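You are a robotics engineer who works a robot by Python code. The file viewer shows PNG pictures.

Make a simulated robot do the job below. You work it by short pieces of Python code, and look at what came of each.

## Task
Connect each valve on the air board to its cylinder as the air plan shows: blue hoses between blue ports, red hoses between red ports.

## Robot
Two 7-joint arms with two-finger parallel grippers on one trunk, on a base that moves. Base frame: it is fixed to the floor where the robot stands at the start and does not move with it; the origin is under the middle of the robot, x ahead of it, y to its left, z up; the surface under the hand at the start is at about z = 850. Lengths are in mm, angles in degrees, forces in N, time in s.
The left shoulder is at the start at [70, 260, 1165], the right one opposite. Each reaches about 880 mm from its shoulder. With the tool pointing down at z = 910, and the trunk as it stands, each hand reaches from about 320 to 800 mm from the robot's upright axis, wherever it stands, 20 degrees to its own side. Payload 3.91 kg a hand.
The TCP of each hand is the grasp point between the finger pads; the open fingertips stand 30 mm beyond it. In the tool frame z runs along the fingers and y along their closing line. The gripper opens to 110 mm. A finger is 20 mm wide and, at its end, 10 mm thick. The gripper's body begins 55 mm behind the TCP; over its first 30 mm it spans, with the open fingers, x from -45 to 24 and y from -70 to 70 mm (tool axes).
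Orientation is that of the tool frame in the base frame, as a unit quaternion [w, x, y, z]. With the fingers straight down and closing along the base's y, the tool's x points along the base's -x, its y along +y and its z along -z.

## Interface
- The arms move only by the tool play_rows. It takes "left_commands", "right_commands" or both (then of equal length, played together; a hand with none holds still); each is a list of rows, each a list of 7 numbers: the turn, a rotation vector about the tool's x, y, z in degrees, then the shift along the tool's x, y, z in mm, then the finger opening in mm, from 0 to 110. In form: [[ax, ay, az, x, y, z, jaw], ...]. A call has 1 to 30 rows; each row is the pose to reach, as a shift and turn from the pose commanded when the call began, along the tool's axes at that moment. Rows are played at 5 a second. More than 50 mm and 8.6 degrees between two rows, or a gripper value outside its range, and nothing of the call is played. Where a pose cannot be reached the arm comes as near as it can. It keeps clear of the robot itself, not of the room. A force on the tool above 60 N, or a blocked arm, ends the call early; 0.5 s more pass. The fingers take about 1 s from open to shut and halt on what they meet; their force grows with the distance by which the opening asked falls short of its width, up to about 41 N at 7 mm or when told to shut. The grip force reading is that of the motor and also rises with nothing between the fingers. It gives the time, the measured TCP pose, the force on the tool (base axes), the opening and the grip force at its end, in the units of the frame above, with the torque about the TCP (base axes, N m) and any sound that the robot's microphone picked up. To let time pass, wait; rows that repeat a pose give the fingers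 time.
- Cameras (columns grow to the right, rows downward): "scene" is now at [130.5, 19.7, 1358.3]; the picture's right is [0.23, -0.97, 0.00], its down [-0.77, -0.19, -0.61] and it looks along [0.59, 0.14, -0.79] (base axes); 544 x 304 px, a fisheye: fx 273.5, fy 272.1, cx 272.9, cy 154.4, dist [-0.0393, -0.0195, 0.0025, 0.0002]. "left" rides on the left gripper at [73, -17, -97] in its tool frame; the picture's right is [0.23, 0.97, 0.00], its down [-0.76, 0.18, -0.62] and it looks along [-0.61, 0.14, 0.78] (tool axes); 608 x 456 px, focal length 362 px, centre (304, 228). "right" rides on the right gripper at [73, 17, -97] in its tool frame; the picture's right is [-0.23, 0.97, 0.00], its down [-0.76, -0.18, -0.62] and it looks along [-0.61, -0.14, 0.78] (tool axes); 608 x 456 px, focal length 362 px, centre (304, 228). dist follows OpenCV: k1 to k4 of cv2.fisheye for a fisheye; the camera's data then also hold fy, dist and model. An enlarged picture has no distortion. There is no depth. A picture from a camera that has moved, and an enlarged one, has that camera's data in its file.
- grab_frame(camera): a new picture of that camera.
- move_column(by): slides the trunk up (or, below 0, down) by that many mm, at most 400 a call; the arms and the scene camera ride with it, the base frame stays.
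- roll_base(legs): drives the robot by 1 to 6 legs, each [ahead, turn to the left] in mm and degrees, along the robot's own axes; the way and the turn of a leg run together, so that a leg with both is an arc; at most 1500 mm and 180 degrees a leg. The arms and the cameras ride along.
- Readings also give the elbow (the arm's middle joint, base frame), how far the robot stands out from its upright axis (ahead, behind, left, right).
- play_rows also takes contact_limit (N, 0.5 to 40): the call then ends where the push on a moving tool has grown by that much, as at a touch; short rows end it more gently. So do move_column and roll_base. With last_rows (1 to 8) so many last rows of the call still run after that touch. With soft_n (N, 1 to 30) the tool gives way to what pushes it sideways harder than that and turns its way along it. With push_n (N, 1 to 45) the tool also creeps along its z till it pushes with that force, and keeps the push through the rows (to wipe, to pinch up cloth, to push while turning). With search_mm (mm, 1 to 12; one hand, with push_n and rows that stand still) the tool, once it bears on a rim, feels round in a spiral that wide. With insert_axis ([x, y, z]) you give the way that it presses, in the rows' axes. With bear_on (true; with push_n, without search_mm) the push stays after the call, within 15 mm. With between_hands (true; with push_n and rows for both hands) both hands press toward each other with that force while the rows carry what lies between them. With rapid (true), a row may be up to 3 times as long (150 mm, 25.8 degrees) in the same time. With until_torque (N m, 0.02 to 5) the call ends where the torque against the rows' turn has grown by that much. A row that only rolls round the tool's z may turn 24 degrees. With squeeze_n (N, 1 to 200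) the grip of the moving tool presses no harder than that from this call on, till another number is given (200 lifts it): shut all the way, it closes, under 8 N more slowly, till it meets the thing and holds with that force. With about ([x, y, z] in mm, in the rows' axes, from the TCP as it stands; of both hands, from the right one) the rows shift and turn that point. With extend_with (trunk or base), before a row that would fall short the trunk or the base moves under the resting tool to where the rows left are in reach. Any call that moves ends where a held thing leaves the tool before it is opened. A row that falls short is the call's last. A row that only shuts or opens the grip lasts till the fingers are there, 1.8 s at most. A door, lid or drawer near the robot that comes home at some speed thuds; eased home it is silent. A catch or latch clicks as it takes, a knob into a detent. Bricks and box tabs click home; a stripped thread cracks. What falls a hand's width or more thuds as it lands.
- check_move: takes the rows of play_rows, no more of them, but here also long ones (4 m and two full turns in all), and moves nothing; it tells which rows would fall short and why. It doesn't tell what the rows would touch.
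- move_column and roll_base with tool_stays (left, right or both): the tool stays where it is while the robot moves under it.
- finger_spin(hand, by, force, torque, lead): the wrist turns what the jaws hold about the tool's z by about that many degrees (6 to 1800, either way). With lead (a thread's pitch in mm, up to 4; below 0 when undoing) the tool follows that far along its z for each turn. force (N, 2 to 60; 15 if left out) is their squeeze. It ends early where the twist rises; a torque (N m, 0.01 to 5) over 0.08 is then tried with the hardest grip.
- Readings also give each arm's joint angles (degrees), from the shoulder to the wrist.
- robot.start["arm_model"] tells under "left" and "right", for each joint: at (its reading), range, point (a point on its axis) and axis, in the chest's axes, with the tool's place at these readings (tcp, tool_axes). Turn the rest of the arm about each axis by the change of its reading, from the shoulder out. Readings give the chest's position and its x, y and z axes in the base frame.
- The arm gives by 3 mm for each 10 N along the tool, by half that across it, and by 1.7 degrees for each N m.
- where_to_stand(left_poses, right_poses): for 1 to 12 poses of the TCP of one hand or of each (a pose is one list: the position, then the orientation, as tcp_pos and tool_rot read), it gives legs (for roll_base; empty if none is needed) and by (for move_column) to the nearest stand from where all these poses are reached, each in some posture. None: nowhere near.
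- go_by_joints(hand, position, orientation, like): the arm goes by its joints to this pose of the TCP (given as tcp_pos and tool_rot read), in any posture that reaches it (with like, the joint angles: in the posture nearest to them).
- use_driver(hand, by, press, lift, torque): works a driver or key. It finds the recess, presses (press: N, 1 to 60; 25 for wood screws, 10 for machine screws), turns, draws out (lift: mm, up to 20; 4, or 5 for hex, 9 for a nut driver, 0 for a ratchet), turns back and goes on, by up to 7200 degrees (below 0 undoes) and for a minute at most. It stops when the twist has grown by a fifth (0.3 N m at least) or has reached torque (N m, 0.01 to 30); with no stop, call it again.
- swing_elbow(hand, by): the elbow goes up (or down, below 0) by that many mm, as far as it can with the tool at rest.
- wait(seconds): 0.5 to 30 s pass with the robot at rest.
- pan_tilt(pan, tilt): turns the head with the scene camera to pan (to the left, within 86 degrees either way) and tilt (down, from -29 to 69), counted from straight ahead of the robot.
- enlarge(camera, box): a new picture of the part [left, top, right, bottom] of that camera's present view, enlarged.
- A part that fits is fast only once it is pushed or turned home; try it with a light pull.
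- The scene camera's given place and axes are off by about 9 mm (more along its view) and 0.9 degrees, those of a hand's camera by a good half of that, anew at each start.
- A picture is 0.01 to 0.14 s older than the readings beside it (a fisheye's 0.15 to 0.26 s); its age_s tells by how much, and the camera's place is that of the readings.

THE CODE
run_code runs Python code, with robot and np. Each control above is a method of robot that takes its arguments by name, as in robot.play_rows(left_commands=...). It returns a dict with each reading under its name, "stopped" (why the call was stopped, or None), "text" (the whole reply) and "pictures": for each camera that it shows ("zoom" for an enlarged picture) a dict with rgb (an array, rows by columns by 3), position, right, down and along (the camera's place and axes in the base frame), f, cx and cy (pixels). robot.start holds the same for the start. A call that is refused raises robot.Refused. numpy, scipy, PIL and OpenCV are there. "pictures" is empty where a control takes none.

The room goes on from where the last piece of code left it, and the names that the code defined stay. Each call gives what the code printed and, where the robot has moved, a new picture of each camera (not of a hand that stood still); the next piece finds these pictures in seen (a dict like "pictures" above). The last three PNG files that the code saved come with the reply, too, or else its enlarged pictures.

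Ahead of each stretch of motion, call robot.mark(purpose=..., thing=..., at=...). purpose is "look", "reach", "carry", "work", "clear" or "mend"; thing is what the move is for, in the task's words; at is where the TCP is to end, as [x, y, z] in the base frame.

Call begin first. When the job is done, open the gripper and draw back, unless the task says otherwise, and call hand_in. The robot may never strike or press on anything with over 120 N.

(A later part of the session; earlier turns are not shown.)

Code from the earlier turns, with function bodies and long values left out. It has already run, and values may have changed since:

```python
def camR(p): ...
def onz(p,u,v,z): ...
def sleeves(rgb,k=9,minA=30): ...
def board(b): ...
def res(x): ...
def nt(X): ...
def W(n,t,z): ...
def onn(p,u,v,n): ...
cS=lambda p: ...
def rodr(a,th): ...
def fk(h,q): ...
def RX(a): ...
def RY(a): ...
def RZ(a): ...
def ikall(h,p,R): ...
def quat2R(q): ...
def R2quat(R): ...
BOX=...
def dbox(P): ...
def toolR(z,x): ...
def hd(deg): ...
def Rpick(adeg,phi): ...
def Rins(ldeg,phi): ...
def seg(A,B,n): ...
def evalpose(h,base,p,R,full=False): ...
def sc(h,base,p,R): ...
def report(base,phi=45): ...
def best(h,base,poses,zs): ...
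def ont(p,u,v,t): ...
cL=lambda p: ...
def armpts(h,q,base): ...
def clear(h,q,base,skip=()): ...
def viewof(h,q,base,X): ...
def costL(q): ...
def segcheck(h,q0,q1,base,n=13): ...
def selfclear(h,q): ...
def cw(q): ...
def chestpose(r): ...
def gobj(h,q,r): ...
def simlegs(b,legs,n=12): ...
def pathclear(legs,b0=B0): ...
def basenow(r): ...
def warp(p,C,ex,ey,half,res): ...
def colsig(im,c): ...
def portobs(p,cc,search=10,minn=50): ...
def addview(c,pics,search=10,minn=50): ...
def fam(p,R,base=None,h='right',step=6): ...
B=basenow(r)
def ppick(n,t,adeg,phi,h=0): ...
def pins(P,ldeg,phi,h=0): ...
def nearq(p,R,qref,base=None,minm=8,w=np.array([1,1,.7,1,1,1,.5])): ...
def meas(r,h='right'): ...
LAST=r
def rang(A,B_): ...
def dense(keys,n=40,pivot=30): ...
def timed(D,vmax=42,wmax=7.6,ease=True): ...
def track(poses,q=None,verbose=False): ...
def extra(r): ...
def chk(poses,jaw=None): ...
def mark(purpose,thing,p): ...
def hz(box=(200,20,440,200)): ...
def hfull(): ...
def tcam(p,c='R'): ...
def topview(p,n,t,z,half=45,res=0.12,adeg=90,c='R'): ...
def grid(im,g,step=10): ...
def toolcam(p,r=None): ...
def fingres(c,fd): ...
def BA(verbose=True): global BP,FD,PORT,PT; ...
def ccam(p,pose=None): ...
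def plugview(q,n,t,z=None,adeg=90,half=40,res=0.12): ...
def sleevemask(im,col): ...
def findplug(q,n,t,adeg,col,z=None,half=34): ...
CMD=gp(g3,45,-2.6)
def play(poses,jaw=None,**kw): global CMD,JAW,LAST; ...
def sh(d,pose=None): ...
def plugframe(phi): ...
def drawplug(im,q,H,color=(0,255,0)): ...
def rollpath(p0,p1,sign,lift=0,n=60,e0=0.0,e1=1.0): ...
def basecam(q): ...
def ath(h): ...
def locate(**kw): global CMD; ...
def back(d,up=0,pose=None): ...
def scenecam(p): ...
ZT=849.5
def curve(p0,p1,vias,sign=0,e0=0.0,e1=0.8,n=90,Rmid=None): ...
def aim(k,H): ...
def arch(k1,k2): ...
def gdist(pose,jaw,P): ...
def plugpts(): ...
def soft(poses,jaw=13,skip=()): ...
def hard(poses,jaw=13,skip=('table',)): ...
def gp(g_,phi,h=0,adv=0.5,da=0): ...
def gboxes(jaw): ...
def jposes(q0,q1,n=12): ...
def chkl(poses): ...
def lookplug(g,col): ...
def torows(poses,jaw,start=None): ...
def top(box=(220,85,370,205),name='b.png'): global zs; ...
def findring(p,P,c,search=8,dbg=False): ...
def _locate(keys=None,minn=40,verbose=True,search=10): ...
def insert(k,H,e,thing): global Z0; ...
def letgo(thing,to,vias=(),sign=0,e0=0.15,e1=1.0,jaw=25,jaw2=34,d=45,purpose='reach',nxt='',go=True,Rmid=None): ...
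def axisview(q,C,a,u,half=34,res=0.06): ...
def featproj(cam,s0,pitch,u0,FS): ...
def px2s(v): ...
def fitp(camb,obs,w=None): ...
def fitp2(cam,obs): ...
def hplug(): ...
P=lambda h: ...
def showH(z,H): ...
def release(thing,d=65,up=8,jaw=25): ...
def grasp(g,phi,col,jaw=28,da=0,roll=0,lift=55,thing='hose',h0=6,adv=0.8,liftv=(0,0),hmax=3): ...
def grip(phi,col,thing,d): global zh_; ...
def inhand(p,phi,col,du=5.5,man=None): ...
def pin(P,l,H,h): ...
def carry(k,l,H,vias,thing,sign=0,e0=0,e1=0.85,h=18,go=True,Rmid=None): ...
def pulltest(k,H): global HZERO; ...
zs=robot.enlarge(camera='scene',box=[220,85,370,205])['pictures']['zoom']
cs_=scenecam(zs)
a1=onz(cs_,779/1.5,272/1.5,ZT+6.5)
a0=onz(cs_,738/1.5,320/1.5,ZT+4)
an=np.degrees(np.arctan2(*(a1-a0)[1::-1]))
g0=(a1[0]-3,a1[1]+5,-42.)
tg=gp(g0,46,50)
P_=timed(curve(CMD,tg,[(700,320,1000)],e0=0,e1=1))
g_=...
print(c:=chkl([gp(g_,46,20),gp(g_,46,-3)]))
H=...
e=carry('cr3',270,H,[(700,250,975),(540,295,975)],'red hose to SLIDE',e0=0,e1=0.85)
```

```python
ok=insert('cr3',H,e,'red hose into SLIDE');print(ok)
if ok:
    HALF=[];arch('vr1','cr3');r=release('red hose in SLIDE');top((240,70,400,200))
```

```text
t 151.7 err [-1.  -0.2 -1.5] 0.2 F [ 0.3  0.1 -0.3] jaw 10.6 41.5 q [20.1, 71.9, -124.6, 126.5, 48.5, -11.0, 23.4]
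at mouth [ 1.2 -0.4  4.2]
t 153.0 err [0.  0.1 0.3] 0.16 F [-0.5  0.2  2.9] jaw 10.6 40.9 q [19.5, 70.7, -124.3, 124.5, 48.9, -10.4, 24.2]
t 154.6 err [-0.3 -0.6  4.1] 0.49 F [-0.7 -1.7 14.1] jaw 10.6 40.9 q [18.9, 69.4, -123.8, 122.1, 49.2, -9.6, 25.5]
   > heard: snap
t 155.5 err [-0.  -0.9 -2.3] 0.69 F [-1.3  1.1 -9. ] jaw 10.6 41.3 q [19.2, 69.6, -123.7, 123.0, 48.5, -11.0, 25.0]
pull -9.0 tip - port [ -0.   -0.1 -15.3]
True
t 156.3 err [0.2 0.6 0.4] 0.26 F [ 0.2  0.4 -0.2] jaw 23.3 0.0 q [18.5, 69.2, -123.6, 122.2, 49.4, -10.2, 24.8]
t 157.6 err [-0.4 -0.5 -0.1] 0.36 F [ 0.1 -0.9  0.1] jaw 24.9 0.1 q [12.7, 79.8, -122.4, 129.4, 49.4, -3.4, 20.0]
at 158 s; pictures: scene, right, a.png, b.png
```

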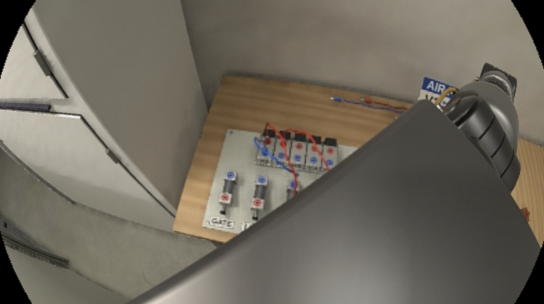

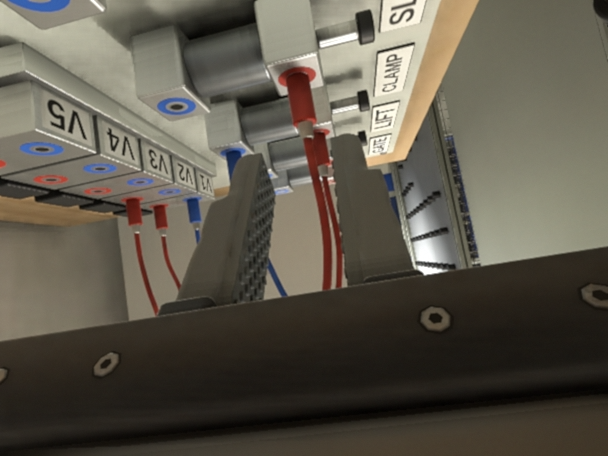

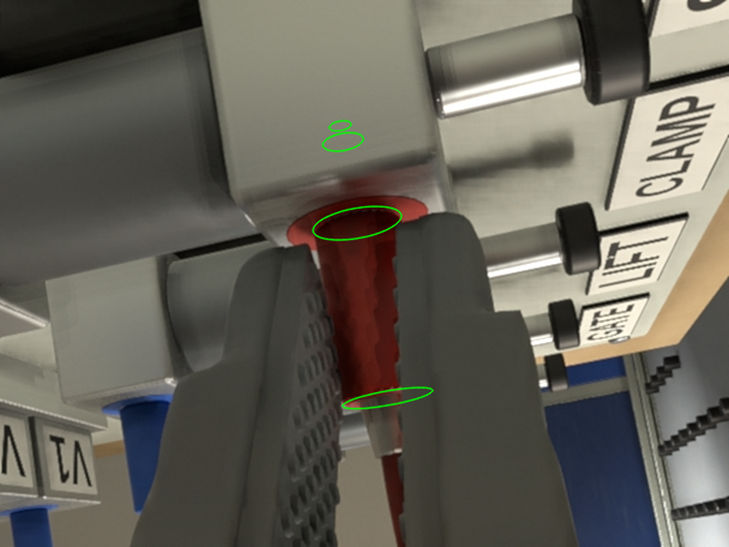

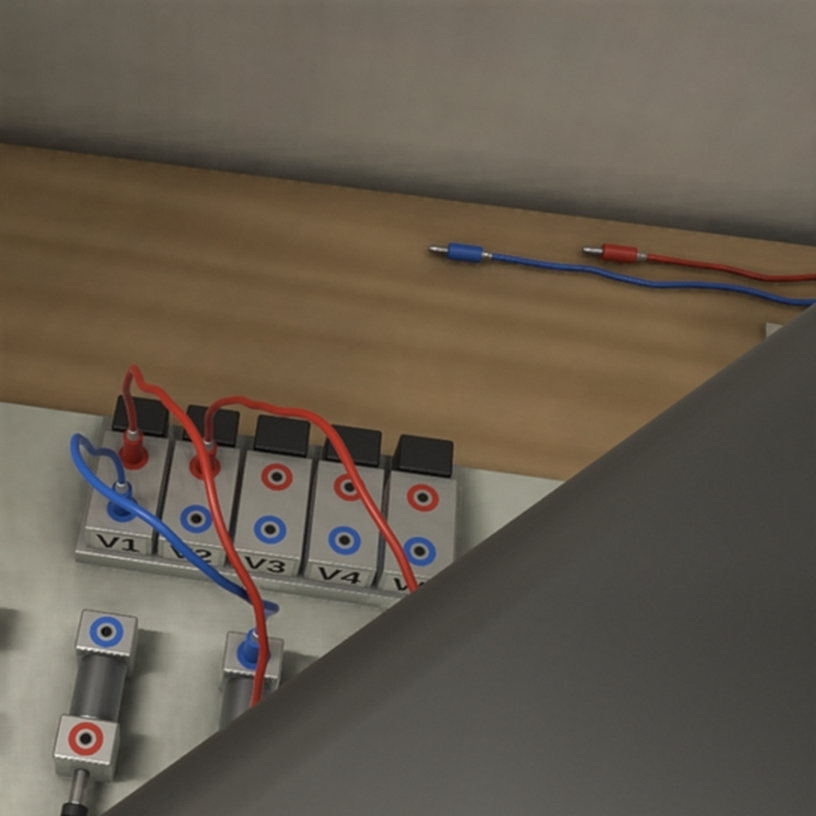

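```python
cs_=scenecam(zs);print(onz(cs_,465/1.5,253/1.5,ZT+6.5),onz(cs_,620/1.5,254/1.5,ZT+6.5),onz(cs_,766/1.5,324/1.5,ZT+2))
# plan: leaning sheet as a stack of boxes, and its foot
for k in ('plan1','plan2'): BOX.pop(k,None)
BOX['planfoot']=([665,-360,ZT],[880,64,ZT+5])
for i in range(7):
    z0=ZT+i*38;n0=687+i*21.5;BOX['plan%d'%i]=([n0-28,-362,z0],[n0+28,64,z0+39])
BL=np.array([b[0] for b in BOX.values()],float);BH=np.array([b[1] for b in BOX.values()],float);BN=list(BOX)
gI=(904,281,90.)
for phi,da in ((46,-20),(50,-22)):
    print(phi,da);hard([gp(gI,phi,0,da=da)],28);fam(*gp(gI,phi,0,da=da),step=14)
```

```text
[905.9 282.2 856. ] [924.9 161.8 856. ] [876.9  51.5 851.5]
46 -20
hard (5, 'body', 'wall', 0)
   [ 31.2  24.2  95.1  40.2 -38.6 -80.  103. ] 24 28 [ 598.   240.4 1128. ]
   [ 28.9  26.6  92.   35.7 -46.5 -75.6 112. ] 19 15 [ 598.1  220.6 1129.3]
   [ 35.4  20.9  96.7  46.9 -16.6 -85.   81.2] 30 33 [ 602.6  272.1 1132.8]
   [ 25.5  31.2  83.5  28.  -55.1 -65.5 124. ] 11 -4 [ 601.9  188.6 1137.8]
   [ 23.9  33.7  76.1  23.6 -58.3 -57.5 129.8] 7 -14 [ 604.9  173.7 1144.4]
   [ 40.7  22.3  94.7  45.4  23.9 -84.   44. ] 29 33 [ 624.5  283.  1155.5]
   [ 44.1  26.8  98.1  37.8  43.1 -77.8  24. ] 21 33 [ 645.4  267.2 1178.1]
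   [ 46.4  31.3 105.1  30.8  52.5 -69.6  12. ] 14 33 [ 659.2  246.7 1195.8]
   [ 47.1  33.2 108.9  28.   55.1 -65.5   8. ] 11 33 [ 663.1  236.9 1201.9]
   [  17.9   56.1  -30.9   39.7  -39.6   26.3 -152. ] 20 0 [ 631.3  101.1 1208.6]
   [  18.9   59.1  -43.6   44.3  -28.    29.7 -140. ] 28 1 [ 634.4   91.7 1220.2]
   [  45.6   55.4 -142.4   33.4   49.6   21.5  -64. ] 4 -23 [ 665.6  141.7 1235.2]
   [  27.8   63.2  -75.1   48.2   -2.2   32.7 -116. ] 32 2 [ 648.2   90.8 1243.2]
   [  44.3   59.6 -125.3   41.4   35.9   27.6  -80. ] 21 -13 [ 666.7  124.8 1248.6]
   [  40.4   62.  -110.    45.4   23.9   30.6  -92. ] 29 -5 [ 662.8  110.9 1252.3]
50 -22
hard (5, 'body', 'wall', 0)
   [ 29.5  23.1  89.   43.3 -43.6 -77.5 113.8] 27 30 [ 591.   241.8 1121.9]
   [ 32.9  20.   92.   48.8 -28.2 -82.5  97.3] 32 42 [ 592.2  269.9 1123.6]
   [ 35.1  18.5  92.1  51.4 -14.4 -84.3  84. ] 30 42 [ 595.4  285.1 1127.8]
   [ 37.4  18.1  91.1  52.3   3.1 -84.8  68. ] 30 42 [ 602.3  295.6 1135.5]
   [ 21.7  34.6  63.   28.5 -62.8 -50.  145.1] 12 -15 [ 603.1  168.5 1144.2]
   [ 20.9  37.9  52.2  25.9 -64.5 -40.  151.9] 9 -21 [ 610.7  155.7 1155.9]
   [ 20.3  40.6  41.1  24.8 -65.2 -30.  158.3] 8 -24 [ 616.6  147.5 1165.2]
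   [ 20.1  43.1  29.4  24.9 -65.1 -20.  165.2] 6 -23 [ 622.   141.6 1173.7]
   [ 46.4  26.1  97.9  39.2  50.9 -72.5  18.6] 23 42 [ 650.7  277.6 1186. ]
   [ 48.   28.5 102.3  36.   55.4 -67.6  12. ] 19 42 [ 658.9  267.6 1196.2]
   [  16.3   55.8  -24.7   43.3  -43.5   17.3 -152. ] 20 4 [ 628.4   97.4 1207.3]
   [ 51.1  34.3 117.3  29.3  62.1 -52.5  -1.7] 13 42 [ 672.6  240.1 1216.5]
   [  18.4   59.8  -40.7   47.8  -31.6   22.5 -139.1] 31 7 [ 634.9   88.2 1223.9]
   [ 52.4  42.  145.   24.6  65.3 -27.5 -18.3] 1 16 [ 676.8  201.7 1229.4]
   [  38.5   64.9  -95.9   52.2    5.7   27.1 -104. ] 36 9 [ 663.1   98.2 1264.5]
   [  48.3   62.8 -121.    50.2   22.2   25.   -88.6] 25 5 [ 674.5  117.  1271.3]
at 158 s; pictures: none, as the robot has not moved
```

```python
for z in (1415,1330,1260):
  for phi,da in ((50,-22),(52,-30)):
    print(z,phi,da);fam(*gp(gI,phi,0,da=da),base=B[:3]+[z],step=9)
```

```text
1415 50 -22
   [ 29.6  23.1  89.1  43.2 -42.8 -77.5 112.9] 27 31 [ 591.   242.4 1123. ]
   [ 34.4  19.   92.2  50.5 -18.7 -83.7  88. ] 31 42 [ 594.2  280.4 1127.4]
   [ 22.7  32.5  69.4  30.3 -60.7 -56.2 140. ] 14 -9 [ 599.9  178.7 1139.5]
   [ 20.9  37.9  52.4  25.6 -64.2 -40.  151.3] 9 -21 [ 610.8  156.  1156.9]
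   [ 20.4  42.6  32.4  24.  -65.  -22.5 162.8] 8 -23 [ 621.7  143.7 1173.6]
   [ 47.   27.2  99.8  37.6  52.5 -70.4  16. ] 21 42 [ 654.1  272.9 1191.2]
   [  16.5   55.7  -25.1   43.   -43.3   17.5 -152. ] 19 4 [ 628.7   98.3 1208.1]
   [  18.3   59.4  -39.8   47.3  -32.3   22.4 -140. ] 31 7 [ 634.5   89.4 1223.3]
   [  22.7   62.5  -56.5   50.2  -20.2   25.5 -128. ] 34 9 [ 642.8   86.3 1239.2]
   [  48.3   62.5 -121.7   49.7   22.8   25.   -88. ] 25 5 [ 674.5  118.3 1271.2]
1415 52 -30
   [ 26.8  20.2  84.1  49.8 -48.1 -72.5 128.6] 33 34 [ 573.1  249.1 1109. ]
   [ 22.2  24.7  74.2  45.  -57.7 -62.5 144.5] 26 11 [ 573.7  213.1 1111.6]
   [ 34.5  14.6  90.7  58.  -15.  -81.4  92. ] 33 51 [ 580.2  304.7 1119.5]
   [ 37.7  14.2  90.5  58.7   5.9 -81.9  72. ] 33 51 [ 590.3  318.3 1130.7]
   [ 43.5  17.5  92.7  53.7  37.2 -77.5  40.3] 37 51 [ 619.8  319.  1158.9]
   [   8.8   49.6    0.2   48.9  -50.    -1.6 -156. ] 16 5 [ 600.8   94.2 1177.5]
   [ 51.2  25.  107.   45.   57.7 -62.5  10.8] 26 51 [ 658.4  296.2 1200.8]
   [ 55.6  30.5 121.8  41.8  62.6 -48.5  -4. ] 21 51 [ 676.   274.2 1224.7]
   [  19.    64.   -53.1   57.6  -18.4   15.2 -120. ] 41 15 [ 637.5   73.  1243.3]
   [  53.3   64.1 -126.    57.5   19.2   15.   -83.9] 20 17 [ 680.6  116.  1288.3]
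1330 50 -22
   [ 39.8  14.3  85.5  70.6   0.6 -99.4  76. ] 15 42 [ 599.5  326.6 1056. ]
   [ 39.4  15.5  78.2  68.7  27.1 -99.4  56. ] 15 42 [ 604.   321.1 1058.6]
   [ 35.9  25.3  96.6  50.8 -79.3 -92.5 145.8] 4 10 [ 616.7  250.4 1061.5]
   [ 39.9  17.8  73.5  64.6  47.  -99.2  40. ] 15 42 [ 614.1  311.9 1066.2]
   [  10.9   46.2   29.6   53.2  -75.2  -20.  -167.6] 4 -25 [ 601.7  101.4 1089. ]
   [   7.7   51.3   17.6   56.7  -68.5   -8.9 -160. ] 12 -22 [ 604.2   79.2 1107. ]
   [   5.1   58.2    2.5   61.1  -58.     2.5 -149.7] 22 -18 [ 611.1   56.4 1135.2]
   [ 65.4  35.1 119.1  47.9  83.5 -42.5 -27.2] 0 32 [ 702.6  265.3 1194.2]
   [ 70.9  39.3 133.1  51.2  78.6 -27.5 -35.1] 5 11 [ 711.4  249.6 1218.7]
   [  36.4   76.8  -78.1   70.2  -11.3   20.7 -112. ] 54 -7 [ 656.8   46.7 1240.5]
1330 52 -30
   [  16.5   33.6   55.2   57.6  -82.4  -48.9 -172. ] 0 -20 [ 584.3  159.4 1046.5]
   [ 38.9  11.3  81.6  75.5  10.4 -96.   76. ] 18 51 [ 586.4  341.  1048.8]
   [ 38.9  11.8  79.   74.8  20.9 -96.   68. ] 19 51 [ 588.7  339.2 1050.2]
   [  12.9   36.9   46.6   59.2  -79.3  -40.  -166.7] 4 -21 [ 582.4  136.6 1053.1]
   [   8.6   41.6   35.9   61.6  -74.3  -29.4 -160. ] 9 -17 [ 582.4  108.7 1066.2]
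   [   4.4   47.7   23.8   64.5  -67.2  -18.4 -152. ] 16 -15 [ 586.1   79.6 1087.4]
   [   1.5   53.8   12.3   67.2  -59.1   -9.4 -144. ] 24 -13 [ 593.1   56.6 1112.9]
   [   2.7   68.6  -19.3   72.8  -36.1    5.3 -124. ] 47 -4 [ 621.   29. 1184.]
   [ 71.6  32.9 125.5  60.1  77.6 -36.  -28. ] 6 33 [ 708.7  289.6 1217.2]
   [  39.    78.1  -81.7   75.5  -10.4   11.4 -104. ] 59 2 [ 656.8   43.3 1248.8]
1260 50 -22
   [  36.5   18.3   62.7   76.4   45.6 -111.9   52. ] 3 21 [606.4 303.1 986.8]
   [  39.2   15.3   71.9   79.7   22.5 -110.    67. ] 5 24 [603.8 324.1 989.2]
   [  42.9   13.9   82.5   80.7   -4.2 -109.5   84. ] 5 34 [608.9 339.9 999.1]
   [  48.5   15.8   97.1   77.2  -41.5 -111.4  108. ] 3 42 [ 628.7  342.6 1021.6]
   [   8.7   51.4   29.5   65.7  -81.3  -17.5 -152.2] 2 -29 [ 607.5   76.9 1042.5]
   [   3.    58.8   17.    70.   -70.    -5.  -144.5] 13 -28 [ 609.2   45.6 1073.9]
   [  -1.    66.9    4.2   73.9  -57.     5.  -135.6] 27 -24 [ 615.8   23.4 1113. ]
   [   3.8   79.   -23.9   78.3  -34.3   15.  -120.6] 49 -18 [ 633.9   13.  1177.6]
   [ 85.9  40.1 130.5  65.7  81.3 -17.5 -45.2] 2 -1 [ 725.9  257.4 1220.2]
   [ 92.   44.6 139.9  69.1  72.6  -7.5 -51.1] 7 -8 [ 727.4  233.3 1245. ]
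1260 52 -30
   [  35.4   15.6   61.5   81.6   45.8 -108.2   60. ] 6 12 [593.8 314.2 977.7]
   [  38.2   12.4   71.    84.6   20.9 -106.4   76. ] 8 15 [590.5 336.3 980.9]
   [  42.5   11.1   83.2   85.2  -11.  -106.1   96. ] 8 28 [597.7 353.5 993.3]
   [   8.2   47.    35.1   72.   -82.7  -27.5 -144.2] 1 -19 [ 595.5   87.9 1021.2]
   [   4.1   51.6   28.    74.2  -76.1  -20.  -140. ] 7 -21 [ 595.7   64.5 1039. ]
   [  -1.8   60.1   16.    77.7  -64.    -9.1 -132. ] 20 -21 [ 601.    32.2 1077.9]
   [  -5.    75.8   -9.1   82.6  -39.6    4.2 -116. ] 44 -10 [ 623.2    7.1 1160.1]
   [ 87.4  35.7 127.4  73.5  78.4 -22.5 -40.3] 5 16 [ 724.9  286.6 1228.1]
   [ 95.7  41.9 139.   77.   66.7 -11.3 -48. ] 7 10 [ 728.1  251.1 1263.2]
   [-64.9 114.1  -8.9  84.4  23.7   8.6 -76. ] 1 12 [ 699.6  109.6 1295.9]
at 158 s; pictures: none, as the robot has not moved
```

```python
for k in list(BOX):
    if k.startswith('plan') and k!='planfoot': BOX.pop(k)
for i in range(14):
    z0=ZT+i*19;n0=687+(i+.5)*10.9;BOX['plan%d'%i]=([n0-12,-362,z0],[n0+12,60,z0+20])
BL=np.array([b[0] for b in BOX.values()],float);BH=np.array([b[1] for b in BOX.values()],float);BN=list(BOX)
gI=(905,281.5,90.)
fam(*gp(gI,51,0,da=-30),step=12);hard([gp(gI,51,0,da=-30)],30)
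tg=gp(gI,51,40,da=-30)
P_=timed(curve(CMD,tg,[(600,270,985),(740,320,1005),(850,310,960)],sign=-1,e0=0.1,e1=0.95));print(len(P_),chkl(P_+[gp(gI,51,-2,da=-30)]));soft(P_,30);hard(P_,30);track(P_,verbose=True)
```

```text
[ 25.8  21.5  83.   47.8 -51.7 -70.  132.5] 31 30 [ 574.   239.1 1108.7]
   [ 23.5  23.7  78.1  45.4 -56.3 -65.  140.2] 27 19 [ 574.2  221.4 1110. ]
   [ 32.6  16.   91.4  55.7 -28.2 -79.9 104. ] 35 55 [ 578.   290.1 1114.4]
   [ 17.7  30.3  59.8  41.2 -62.8 -47.5 158.9] 13 -2 [ 578.   176.5 1120.4]
   [ 15.2  33.8  48.8  40.8 -63.5 -37.5 167.5] 4 -8 [ 581.4  157.1 1128.7]
   [ 41.3  15.9  92.   56.2  25.3 -80.4  52. ] 34 55 [ 607.9  321.  1146.3]
   [   9.3   45.8   11.5   46.1  -55.    -7.5 -164.8] 7 1 [ 594.6  106.1 1162.8]
   [   8.5   49.9   -0.5   49.   -49.1    0.  -155.5] 16 8 [ 600.5   92.5 1177.2]
   [ 49.5  23.5 103.5  46.4  54.5 -67.2  16. ] 29 55 [ 651.5  300.6 1191.1]
   [ 53.   27.6 113.4  43.   60.3 -57.6   4. ] 23 55 [ 666.8  284.8 1210.2]
   [ 55.8  31.5 124.1  41.2  62.8 -47.5  -5.8] 21 55 [ 677.4  268.9 1225.5]
   [ 58.4  35.8 137.4  40.8  63.4 -35.6 -16. ] 9 39 [ 685.9  250.2 1240. ]
   [  33.    66.7  -84.3   58.5   -0.6   17.5 -104. ] 42 26 [ 656.4   83.5 1266.2]
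   [  59.2   60.2 -145.2   54.8   32.    11.5  -72. ] 1 14 [ 689.   138.3 1288. ]
hard (11, 'body', 'wall', 0)
25 every row is in reach
arches {} plugs (61, 'fing', 0)
hard (11, 'body', 'wall', 24)
0 [-65.4  79.1 -26.5 128.4  26.5  -1.1  24. ] 0 (np.float64(57.751442794214086), 'cyl')
1 [-59.3  34.3  34.1 126.1 -51.8   0.   22. ] 6 (np.float64(64.56332389018621), 'cyl')
2 [-57.8  35.6  35.8 125.4 -53.2   0.   16.7] 8 (np.float64(66.86873375140885), 'cyl')
3 [-57.4  38.4  36.  124.6 -51.7   0.   11.6] 8 (np.float64(69.38169743104322), 'cyl')
4 [-58.4  43.1  34.6 123.9 -47.2   0.    7. ] 7 (np.float64(73.8431981182402), 'cyl')
5 [-47.8  36.4  42.  122.6 -64.2  -2.1   0. ] 18 (np.float64(75.08294634672866), 'valve')
6 [-47.9  40.7  39.9 121.9 -60.2  -2.5  -4.7] 18 (np.float64(76.70199068967372), 'valve')
7 [-50.4  47.4  36.1 121.3 -51.9  -2.5  -8.7] 15 (np.float64(78.52713730110754), 'valve')
8 [-53.2  54.5  32.5 120.6 -43.2  -2.5 -12.6] 12 (np.float64(80.79815081623184), 'valve')
9 [-56.   61.7  29.4 119.6 -34.8  -2.5 -16.4] 9 (np.float64(83.4551953821327), 'valve')
10 [-58.3  68.2  27.  118.2 -27.9  -2.5 -20.4] 7 (np.float64(86.20644330775501), 'valve')
11 [-58.4  73.1  24.7 116.4 -23.6  -2.5 -25.1] 7 (np.float64(89.61987480745414), 'valve')
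12 [-53.4  74.7  21.2 114.  -24.2  -2.5 -31.2] 12 (np.float64(90.80477538530072), 'valve')
13 [-53.3  79.9  16.9 111.4 -18.5  -1.6 -36. ] 12 (np.float64(94.98140372803785), 'valve')
14 [-52.4  86.3   9.8 108.4 -10.5  -0.3 -40. ] 13 (np.float64(102.36739759048143), 'valve')
15 [-33.2  80.9  -1.1 104.6 -19.8   0.  -50.6] 32 (np.float64(92.80555008555928), 'wall')
16 [-24.7  78.6  -6.  100.6 -23.5   0.7 -60. ] 41 (np.float64(77.09455311043268), 'wall')
17 [-16.2  78.5 -14.7  96.6 -23.    1.9 -68. ] 44 (np.float64(63.52623623829652), 'wall')
18 [-11.3  76.  -16.6  92.2 -25.8   2.5 -78.1] 39 (np.float64(52.34170733012513), 'wall')
19 [ -7.4  73.9 -18.6  87.9 -27.5   3.2 -88. ] 33 (np.float64(43.89269261411778), 'wall')
20 [ -2.   73.5 -25.4  84.  -25.8   4.5 -96. ] 28 (np.float64(38.09718532093791), 'wall')
21 [   0.2   71.1  -25.4   79.6  -27.5    5.  -106.4] 23 (np.float64(34.51616595697317), 'wall')
22 [   2.8   69.3  -27.3   75.4  -27.7    5.9 -116. ] 18 (np.float64(29.78324389240072), 'wall')
23 [   5.5   67.   -28.6   69.9  -28.6    7.5 -123.6] 14 (np.float64(18.98477815662409), 'wall')
24 [   8.8   65.8  -32.    65.2  -28.4   10.  -125.2] 11 (np.float64(10.968287446212116), 'wall')
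rows 25 worst margin (np.float64(0.6079120646443243), 0) jump 96 clear (np.float64(10.968287446212116), 'wall', 24) end q [   8.8   65.8  -32.    65.2  -28.4   10.  -125.2]
at 158 s; pictures: scene
```

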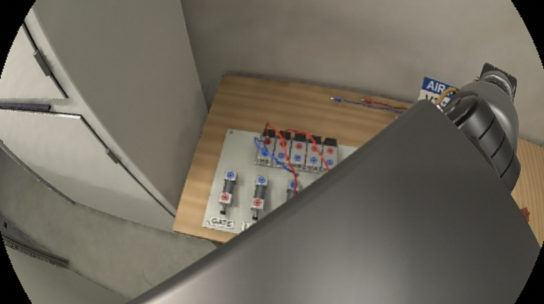

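```python
mark('reach','blue hose for V2',gp(gI,51,0,da=-30)[0])
r=play(P_,np.linspace(25,42,len(P_)))
def armclear():
    P,rad=armpts('right',np.array(LAST['right_joint angles']),basenow(LAST));D=dbox(P[:14])-rad[:14,None];i,j=np.unravel_index(np.argmin(D),D.shape);print('arm clear',round(D[i,j]),BN[j],i,'elbow',nt(np.array(LAST['right_elbow'])))
armclear();g_=lookplug(gI,'b');top((300,60,460,180))
```

```text
t 163.5 err [ 1.3 -2.1 -0.9] 0.23 F [ 0.3 -0.3 -0.3] jaw 41.8 0.2 q [40.8, 72.9, -92.8, 68.1, 0.0, 13.9, -100.9]
arm clear 25 plan13 11 elbow [ 663.5   64.2 1307.9]
plug [905.5 283.1  90. ] size 12.6 27.3 fill 0.98
at 163 s; pictures: scene, right, plug.png, b.png
```

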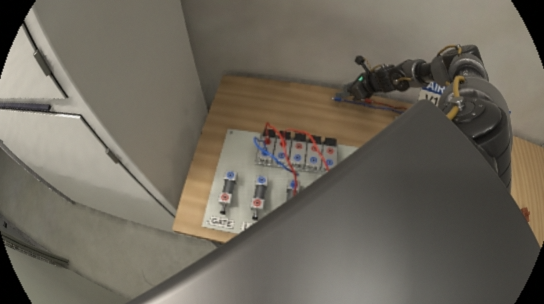

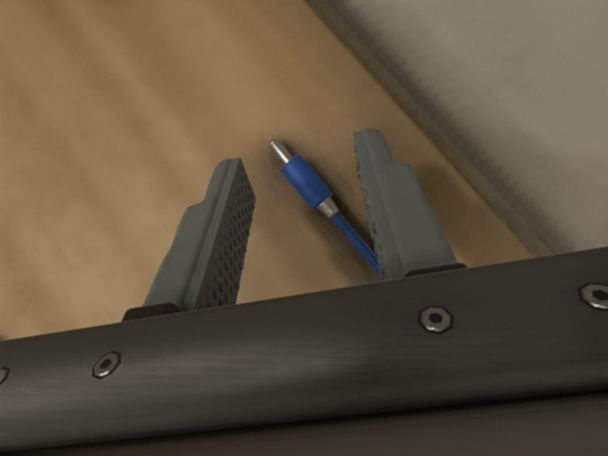

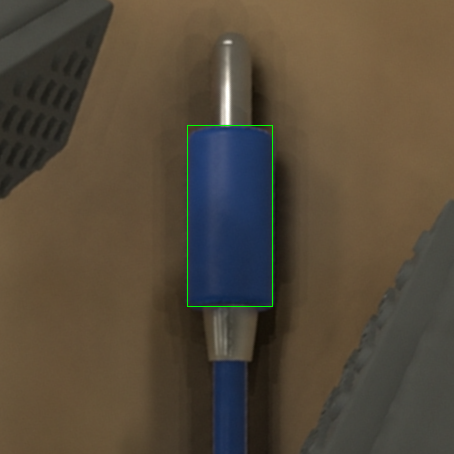

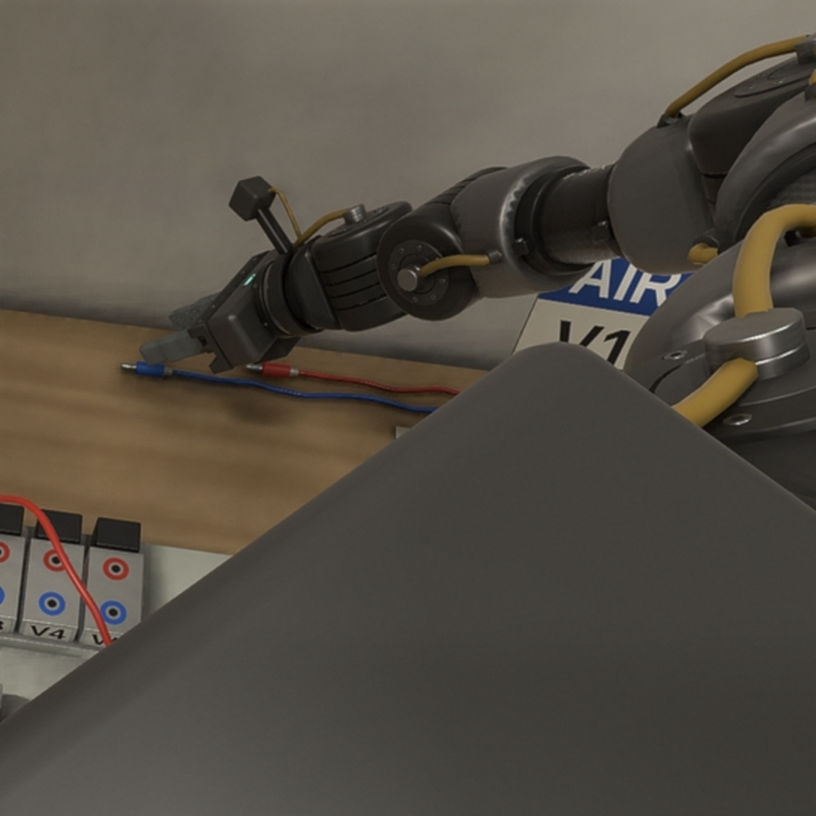

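```python
H=grasp(g_,51,'b',jaw=38,da=-29,thing='blue hose to V2',liftv=(-8,30),lift=35,adv=1.0,h0=8);armclear()
```

```text
t 164.5 err [ 1.9 -0.8  0.5] 0.09 F [ 0.5 -0.9 -1. ] jaw 37.8 0.0 q [38.0, 68.0, -92.8, 60.8, 2.7, 17.1, -101.1]
TOUCH stopped in row 8 ( short by [ 0.   0.  -7.1]
t 166.5 err [0.6 0.1 0. ] 0.2 F [-0.6  0.5  1.4] jaw 37.8 0.0 q [37.2, 66.8, -92.6, 58.9, 3.4, 17.7, -101.0]
   > stopped in row 8 (right hand): the force on the tool changed by as much as was asked; the commanded pose now lies on the row's line, as far along as the tool got
touch at h 1.2 meas 1.2
t 167.2 err [ 0.2 -1.5 -0.1] 0.09 F [-0.3 -0.5  1.3] jaw 10.7 40.9 q [37.2, 66.9, -92.6, 59.0, 3.4, 17.6, -101.0]
t 168.2 err [ 0.3  1.7 -1.7] 0.15 F [-0.7  0.2  0. ] jaw 10.9 41.2 q [42.1, 70.7, -92.2, 70.2, -2.1, 10.4, -101.8]
feat [75, 309, 760, 901] s0,pitch,u0 [0.98, -0.31, 0.05] res [-0.3, 0.7, -1.4, 1.0, 0.0] left edge [-6.4, -6.16] tip dev 0.21
tip y 0.1 width 5.88
arm clear 53 plan13 11 elbow [ 669.1   78.8 1298.6]
at 168 s; pictures: scene, right, a.png
```

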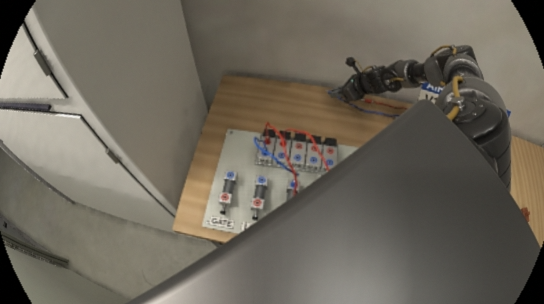

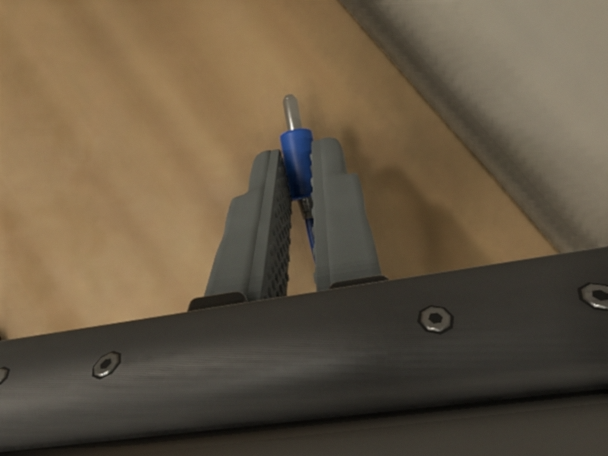

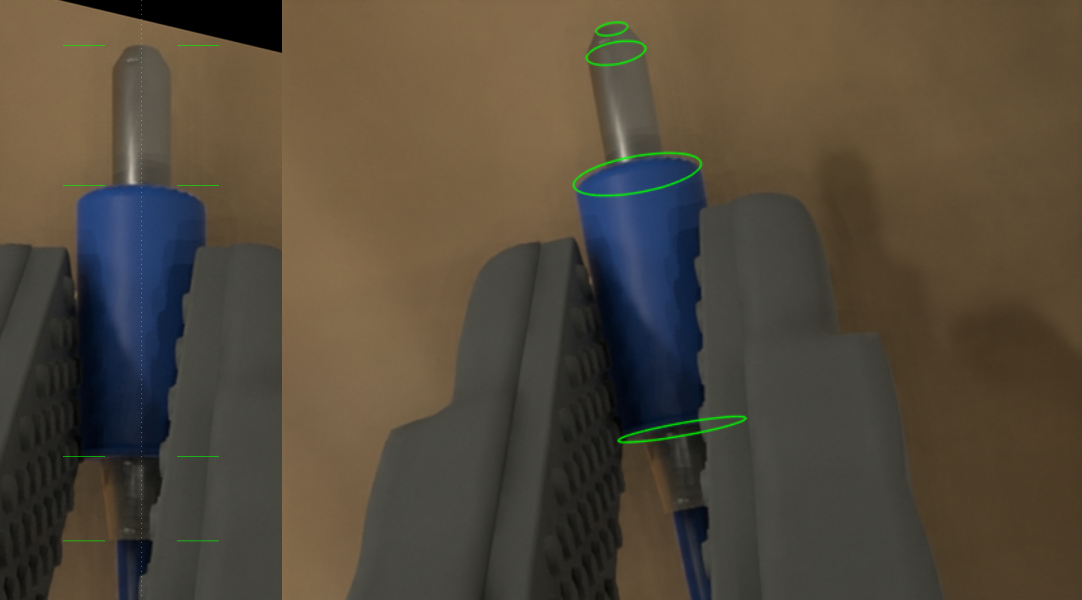

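```python
def curve2(p0,p1,vias,sign,e0,e1): return curve(p0,p1,vias,sign,e0,e1)
P_=carry('vb1',281,H,[(880,450,905),(850,565,925),(775,500,965),(700,400,980),(630,395,960)],'blue hose to V2',sign=1,e0=0.33,e1=0.9,go=False)
print(np.array([p+30*R[:,2] for p,R in P_])[::2])
```

```text
29 every row is in reach
arches {'vr1cr3': (14, 'fing', 28)} plugs (24, 'fing', 28)
hard (22, 'body', 'wall', 0)
 seated: arches {'vr1cr3': (11, 'fing', 0)} plugs (11, 'fing', 0)
[[896.9 335.4 894.3]
 [884.1 416.4 902.1]
 [874.6 497.9 909.2]
 [859.7 555.8 919.2]
 [842.4 565.6 929.3]
 [818.5 552.3 942.3]
 [792.2 524.  956.1]
 [768.4 489.5 968.3]
 [748.3 455.7 977.2]
 [728.4 425.8 981.6]
 [704.4 402.7 980.7]
 [673.4 389.6 974. ]
 [642.4 389.3 964.5]
 [618.3 411.7 954.6]
 [610.7 455.8 948.1]]
at 168 s; pictures: scene
```

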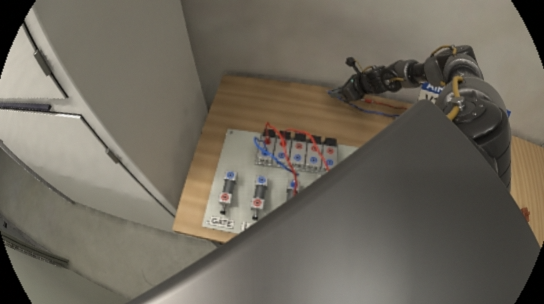

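```python
e=carry('vb1',279,H,[(880,450,905),(850,565,925),(775,500,965),(700,400,980),(630,395,960)],'blue hose to V2',sign=1,e0=0.33,e1=0.9);top((240,70,420,200))
```

```text
29 every row is in reach
arches {'vr1cr3': (15, 'fing', 28)} plugs (24, 'fing', 28)
hard (22, 'body', 'wall', 0)
 seated: arches {'vr1cr3': (12, 'fing', 0)} plugs (12, 'fing', 0)
t 174.2 err [-0.7 -0.4 -1.3] 0.2 F [0.1 0.5 0.2] jaw 10.8 41.5 q [22.8, 72.0, -75.2, 112.4, -3.2, -0.7, 46.2]
rings [('cr0', 72, 10.5), ('cb0', 72, 10.5), ('cr1', 51, 10.5), ('cb1', 72, 10.5), ('vb1', 72, 10.5)] 
  off [-0.52, -1.7, -1.75, 0.08, 0.11, 0.01] sd [0.08, 0.23, 0.13] cost 1.2
tip - port [-0.8 -1.6 16.3] axis [-0.004, 0.002, -1.0]
at 174 s; pictures: scene, right, a.png, b.png
```

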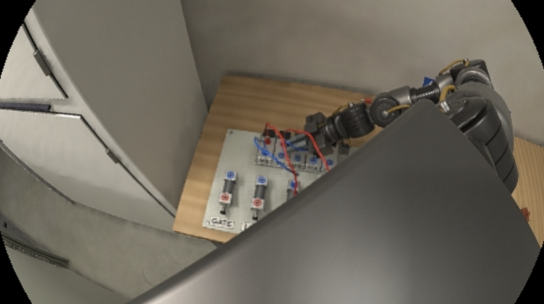

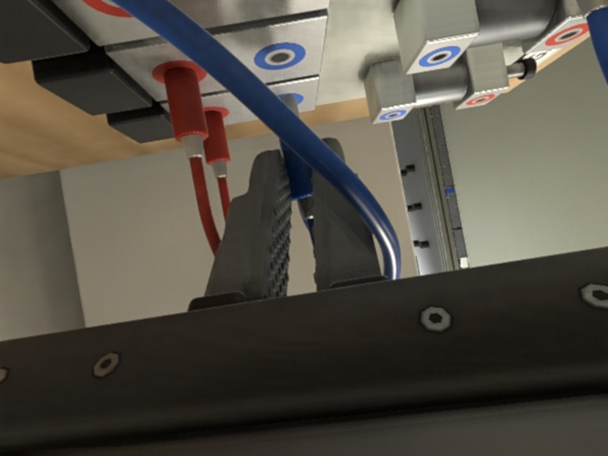

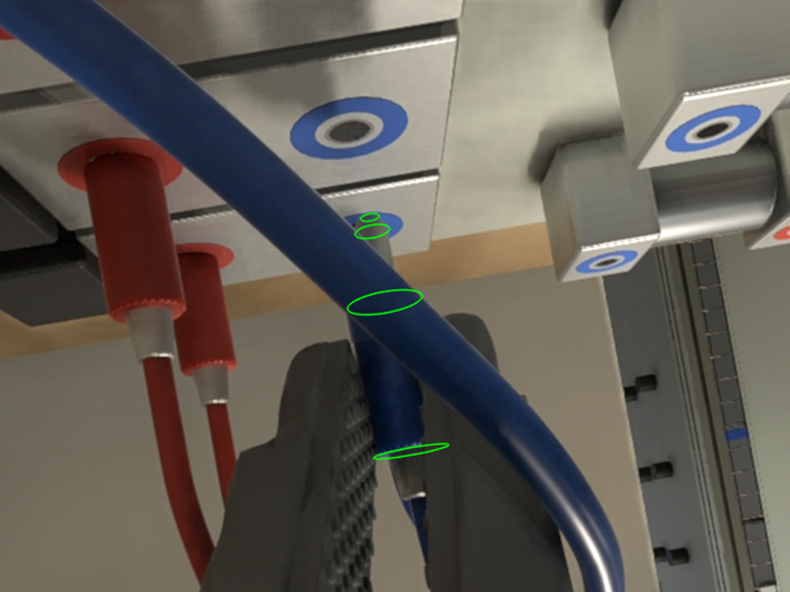

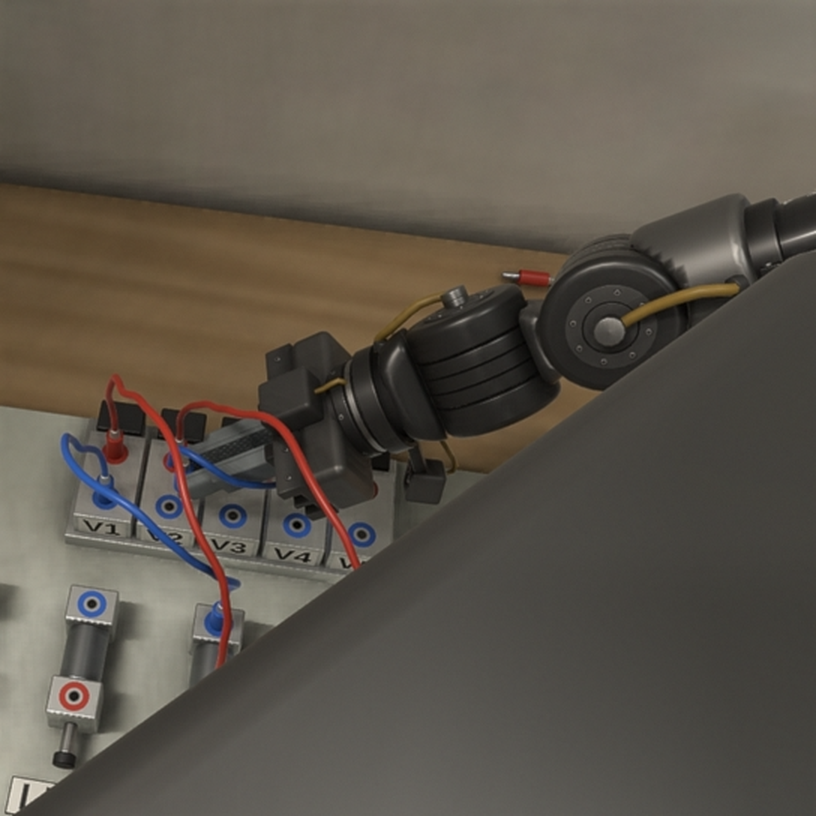

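```python
ok=insert('vb1',H,e,'blue hose into V2');print(ok)
if ok:
    HALF=['vb1'];r=release('blue hose in V2',d=75,up=0);top((240,70,420,200))
```

```text
t 175.0 err [ 1.9 -0.6 -1.1] 0.3 F [-0.6 -0.2 -0.8] jaw 10.8 41.1 q [22.3, 70.5, -75.3, 110.0, -2.7, 0.2, 45.4]
at mouth [1.  2.6 3.5]
t 176.3 err [ 0.8 -0.7 -0. ] 0.41 F [ 0.1 -2.   3. ] jaw 10.8 40.2 q [21.5, 69.9, -75.5, 108.7, -1.9, 1.1, 44.6]
t 178.2 err [ 1.4 -0.3  3.6] 0.63 F [-0.3 -3.3 10.8] jaw 10.8 40.8 q [20.8, 68.7, -75.6, 106.6, -1.2, 2.2, 43.8]
   > heard: snap
t 179.0 err [-0.5 -0.2 -2.8] 0.51 F [-0.1 -0.8 -4.9] jaw 10.8 40.9 q [21.2, 68.9, -75.6, 107.5, -2.3, 0.7, 44.2]
no rings
True
t 179.8 err [-0.5  0.2 -0.8] 0.2 F [-0.6  0.2  0.2] jaw 23.5 0.1 q [21.0, 68.7, -75.5, 107.1, -1.8, 1.4, 44.0]
t 181.4 err [ 0.2 -0.  -1.9] 0.08 F [ 0.3  1.4 -0.8] jaw 24.8 0.0 q [17.8, 80.4, -75.2, 113.9, 1.5, 6.0, 45.1]
at 181 s; pictures: scene, right, a.png, b.png
```

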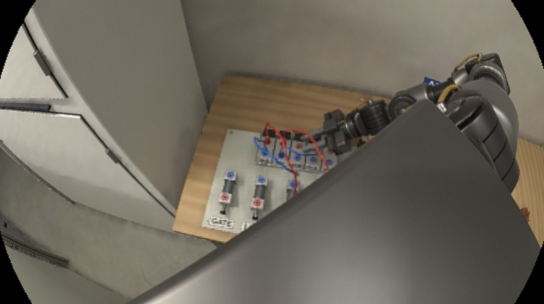

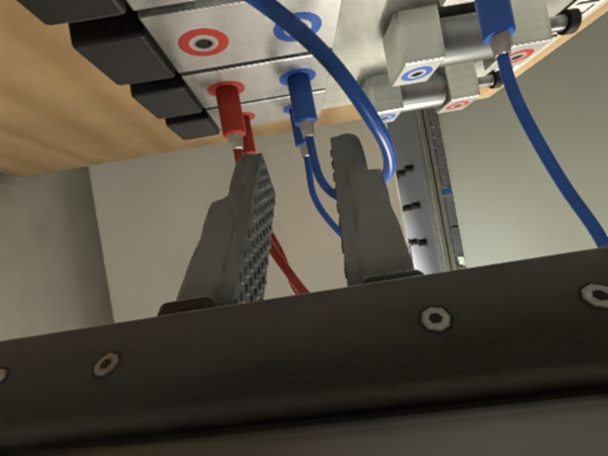

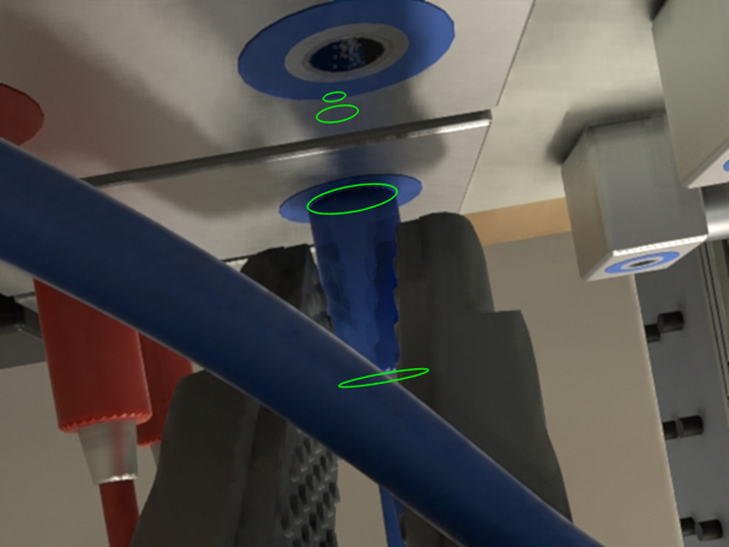

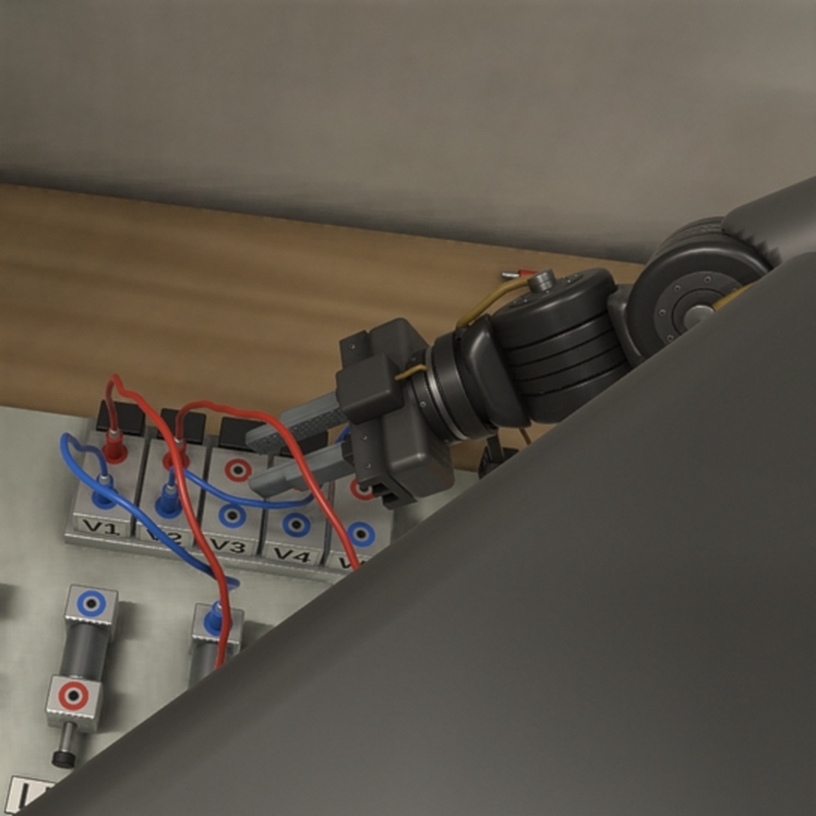

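```python
g0=(820,190,-55.)
tg=gp(g0,46,60)
P_=timed(curve(CMD,tg,[(680,310,995)],e0=0.1,e1=1));print(len(P_),c:=chkl(P_+[gp(g0,46,0)]));soft(P_,40);hard(P_,40)
if c.startswith('every'):
    mark('reach','other plug of the blue hose',gp(g0,46,0)[0])
    r=play(P_,np.linspace(25,56,len(P_)));armclear()
def scan(col):
    q=ccam(hfull(),(CMD[0],meas(LAST)[1]));return [(s[0],np.round(s[1:3]).tolist(),onz(q,s[1],s[2],ZT+6.5).round(1).tolist()) for s in sleeves(q['rgb'],13)]
print(scan('b'))
```

```text
16 every row is in reach
arches {} plugs (75, 'fing', 0)
hard (62, 'fing', 'valve', 0)
t 185.5 err [ 0.  -0.4 -1.4] 0.12 F [ 0.8 -0.3 -0.6] jaw 55.8 0.1 q [62.1, 55.2, -107.7, 84.3, -83.1, -43.4, 54.8]
arm clear 96 valve 13 elbow [ 708.4  190.1 1295.1]
[('r', [184.0, 78.0], [926.5, 158.5, 856.0]), ('b', [261.0, 212.0], [846.4, 211.6, 856.0])]
at 186 s; pictures: scene, right
```

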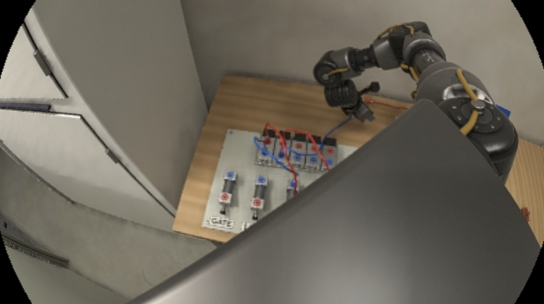

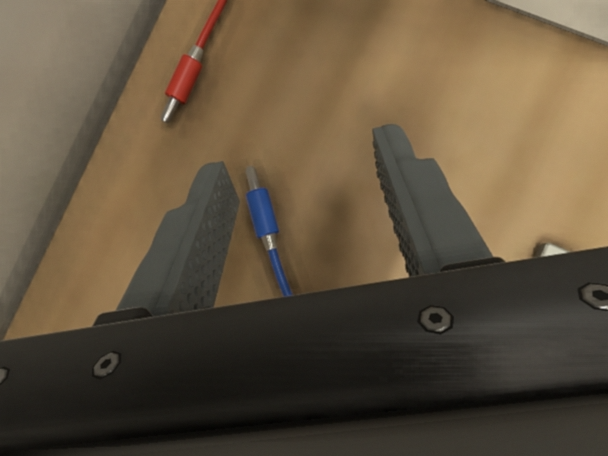

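```python
g_=lookplug((846.4,211.6,-48),'b')
print(c:=chkl([gp(g_,46,25),gp(g_,46,-3)]));hard([gp(g_,46,0)],28)
if c.startswith('every'): H=grasp(g_,46,'b',jaw=30,thing='blue hose to SLIDE',liftv=(-20,10),lift=55,adv=0)
```

```text
plug [846.  211.8 -48.8] size 13.06 27.68 fill 0.96
every row is in reach
hard (38, 'wrist', 'valve', 0)
t 186.9 err [-0.5 -0.1 -1.4] 0.21 F [ 0.6 -0.8 -0.3] jaw 29.8 0.0 q [60.2, 48.7, -114.5, 72.2, -67.3, -42.2, 41.6]
TOUCH stopped in row 5 ( short by [ 0.   0.  -6.7]
t 188.4 err [0.5 1.5 0.1] 0.28 F [-0.9  0.6 -0.3] jaw 29.8 0.1 q [59.7, 48.4, -114.5, 71.4, -66.4, -42.1, 41.0]
   > stopped in row 5 (right hand): the force on the tool changed by as much as was asked; the commanded pose now lies on the row's line, as far along as the tool got
touch at h 0.8 meas 0.9
t 189.1 err [0.6 1.5 0.1] 0.28 F [-0.5 -0.2  0.4] jaw 10.6 41.1 q [59.7, 48.4, -114.5, 71.3, -66.4, -42.1, 41.0]
t 190.1 err [-1.  -0.9  0.2] 0.3 F [-0.6  0.1 -0.2] jaw 10.7 41.0 q [67.0, 51.3, -116.4, 85.4, -79.6, -42.8, 54.1]
feat [74, 308, 764, 911] s0,pitch,u0 [0.28, -1.58, 0.72] res [-0.6, 1.3, -2.8, 2.0, 0.4] left edge [-6.16, -6.46] tip dev 1.49
tip y 0.46 width 5.88
at 190 s; pictures: scene, right, plug.png, a.png
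```

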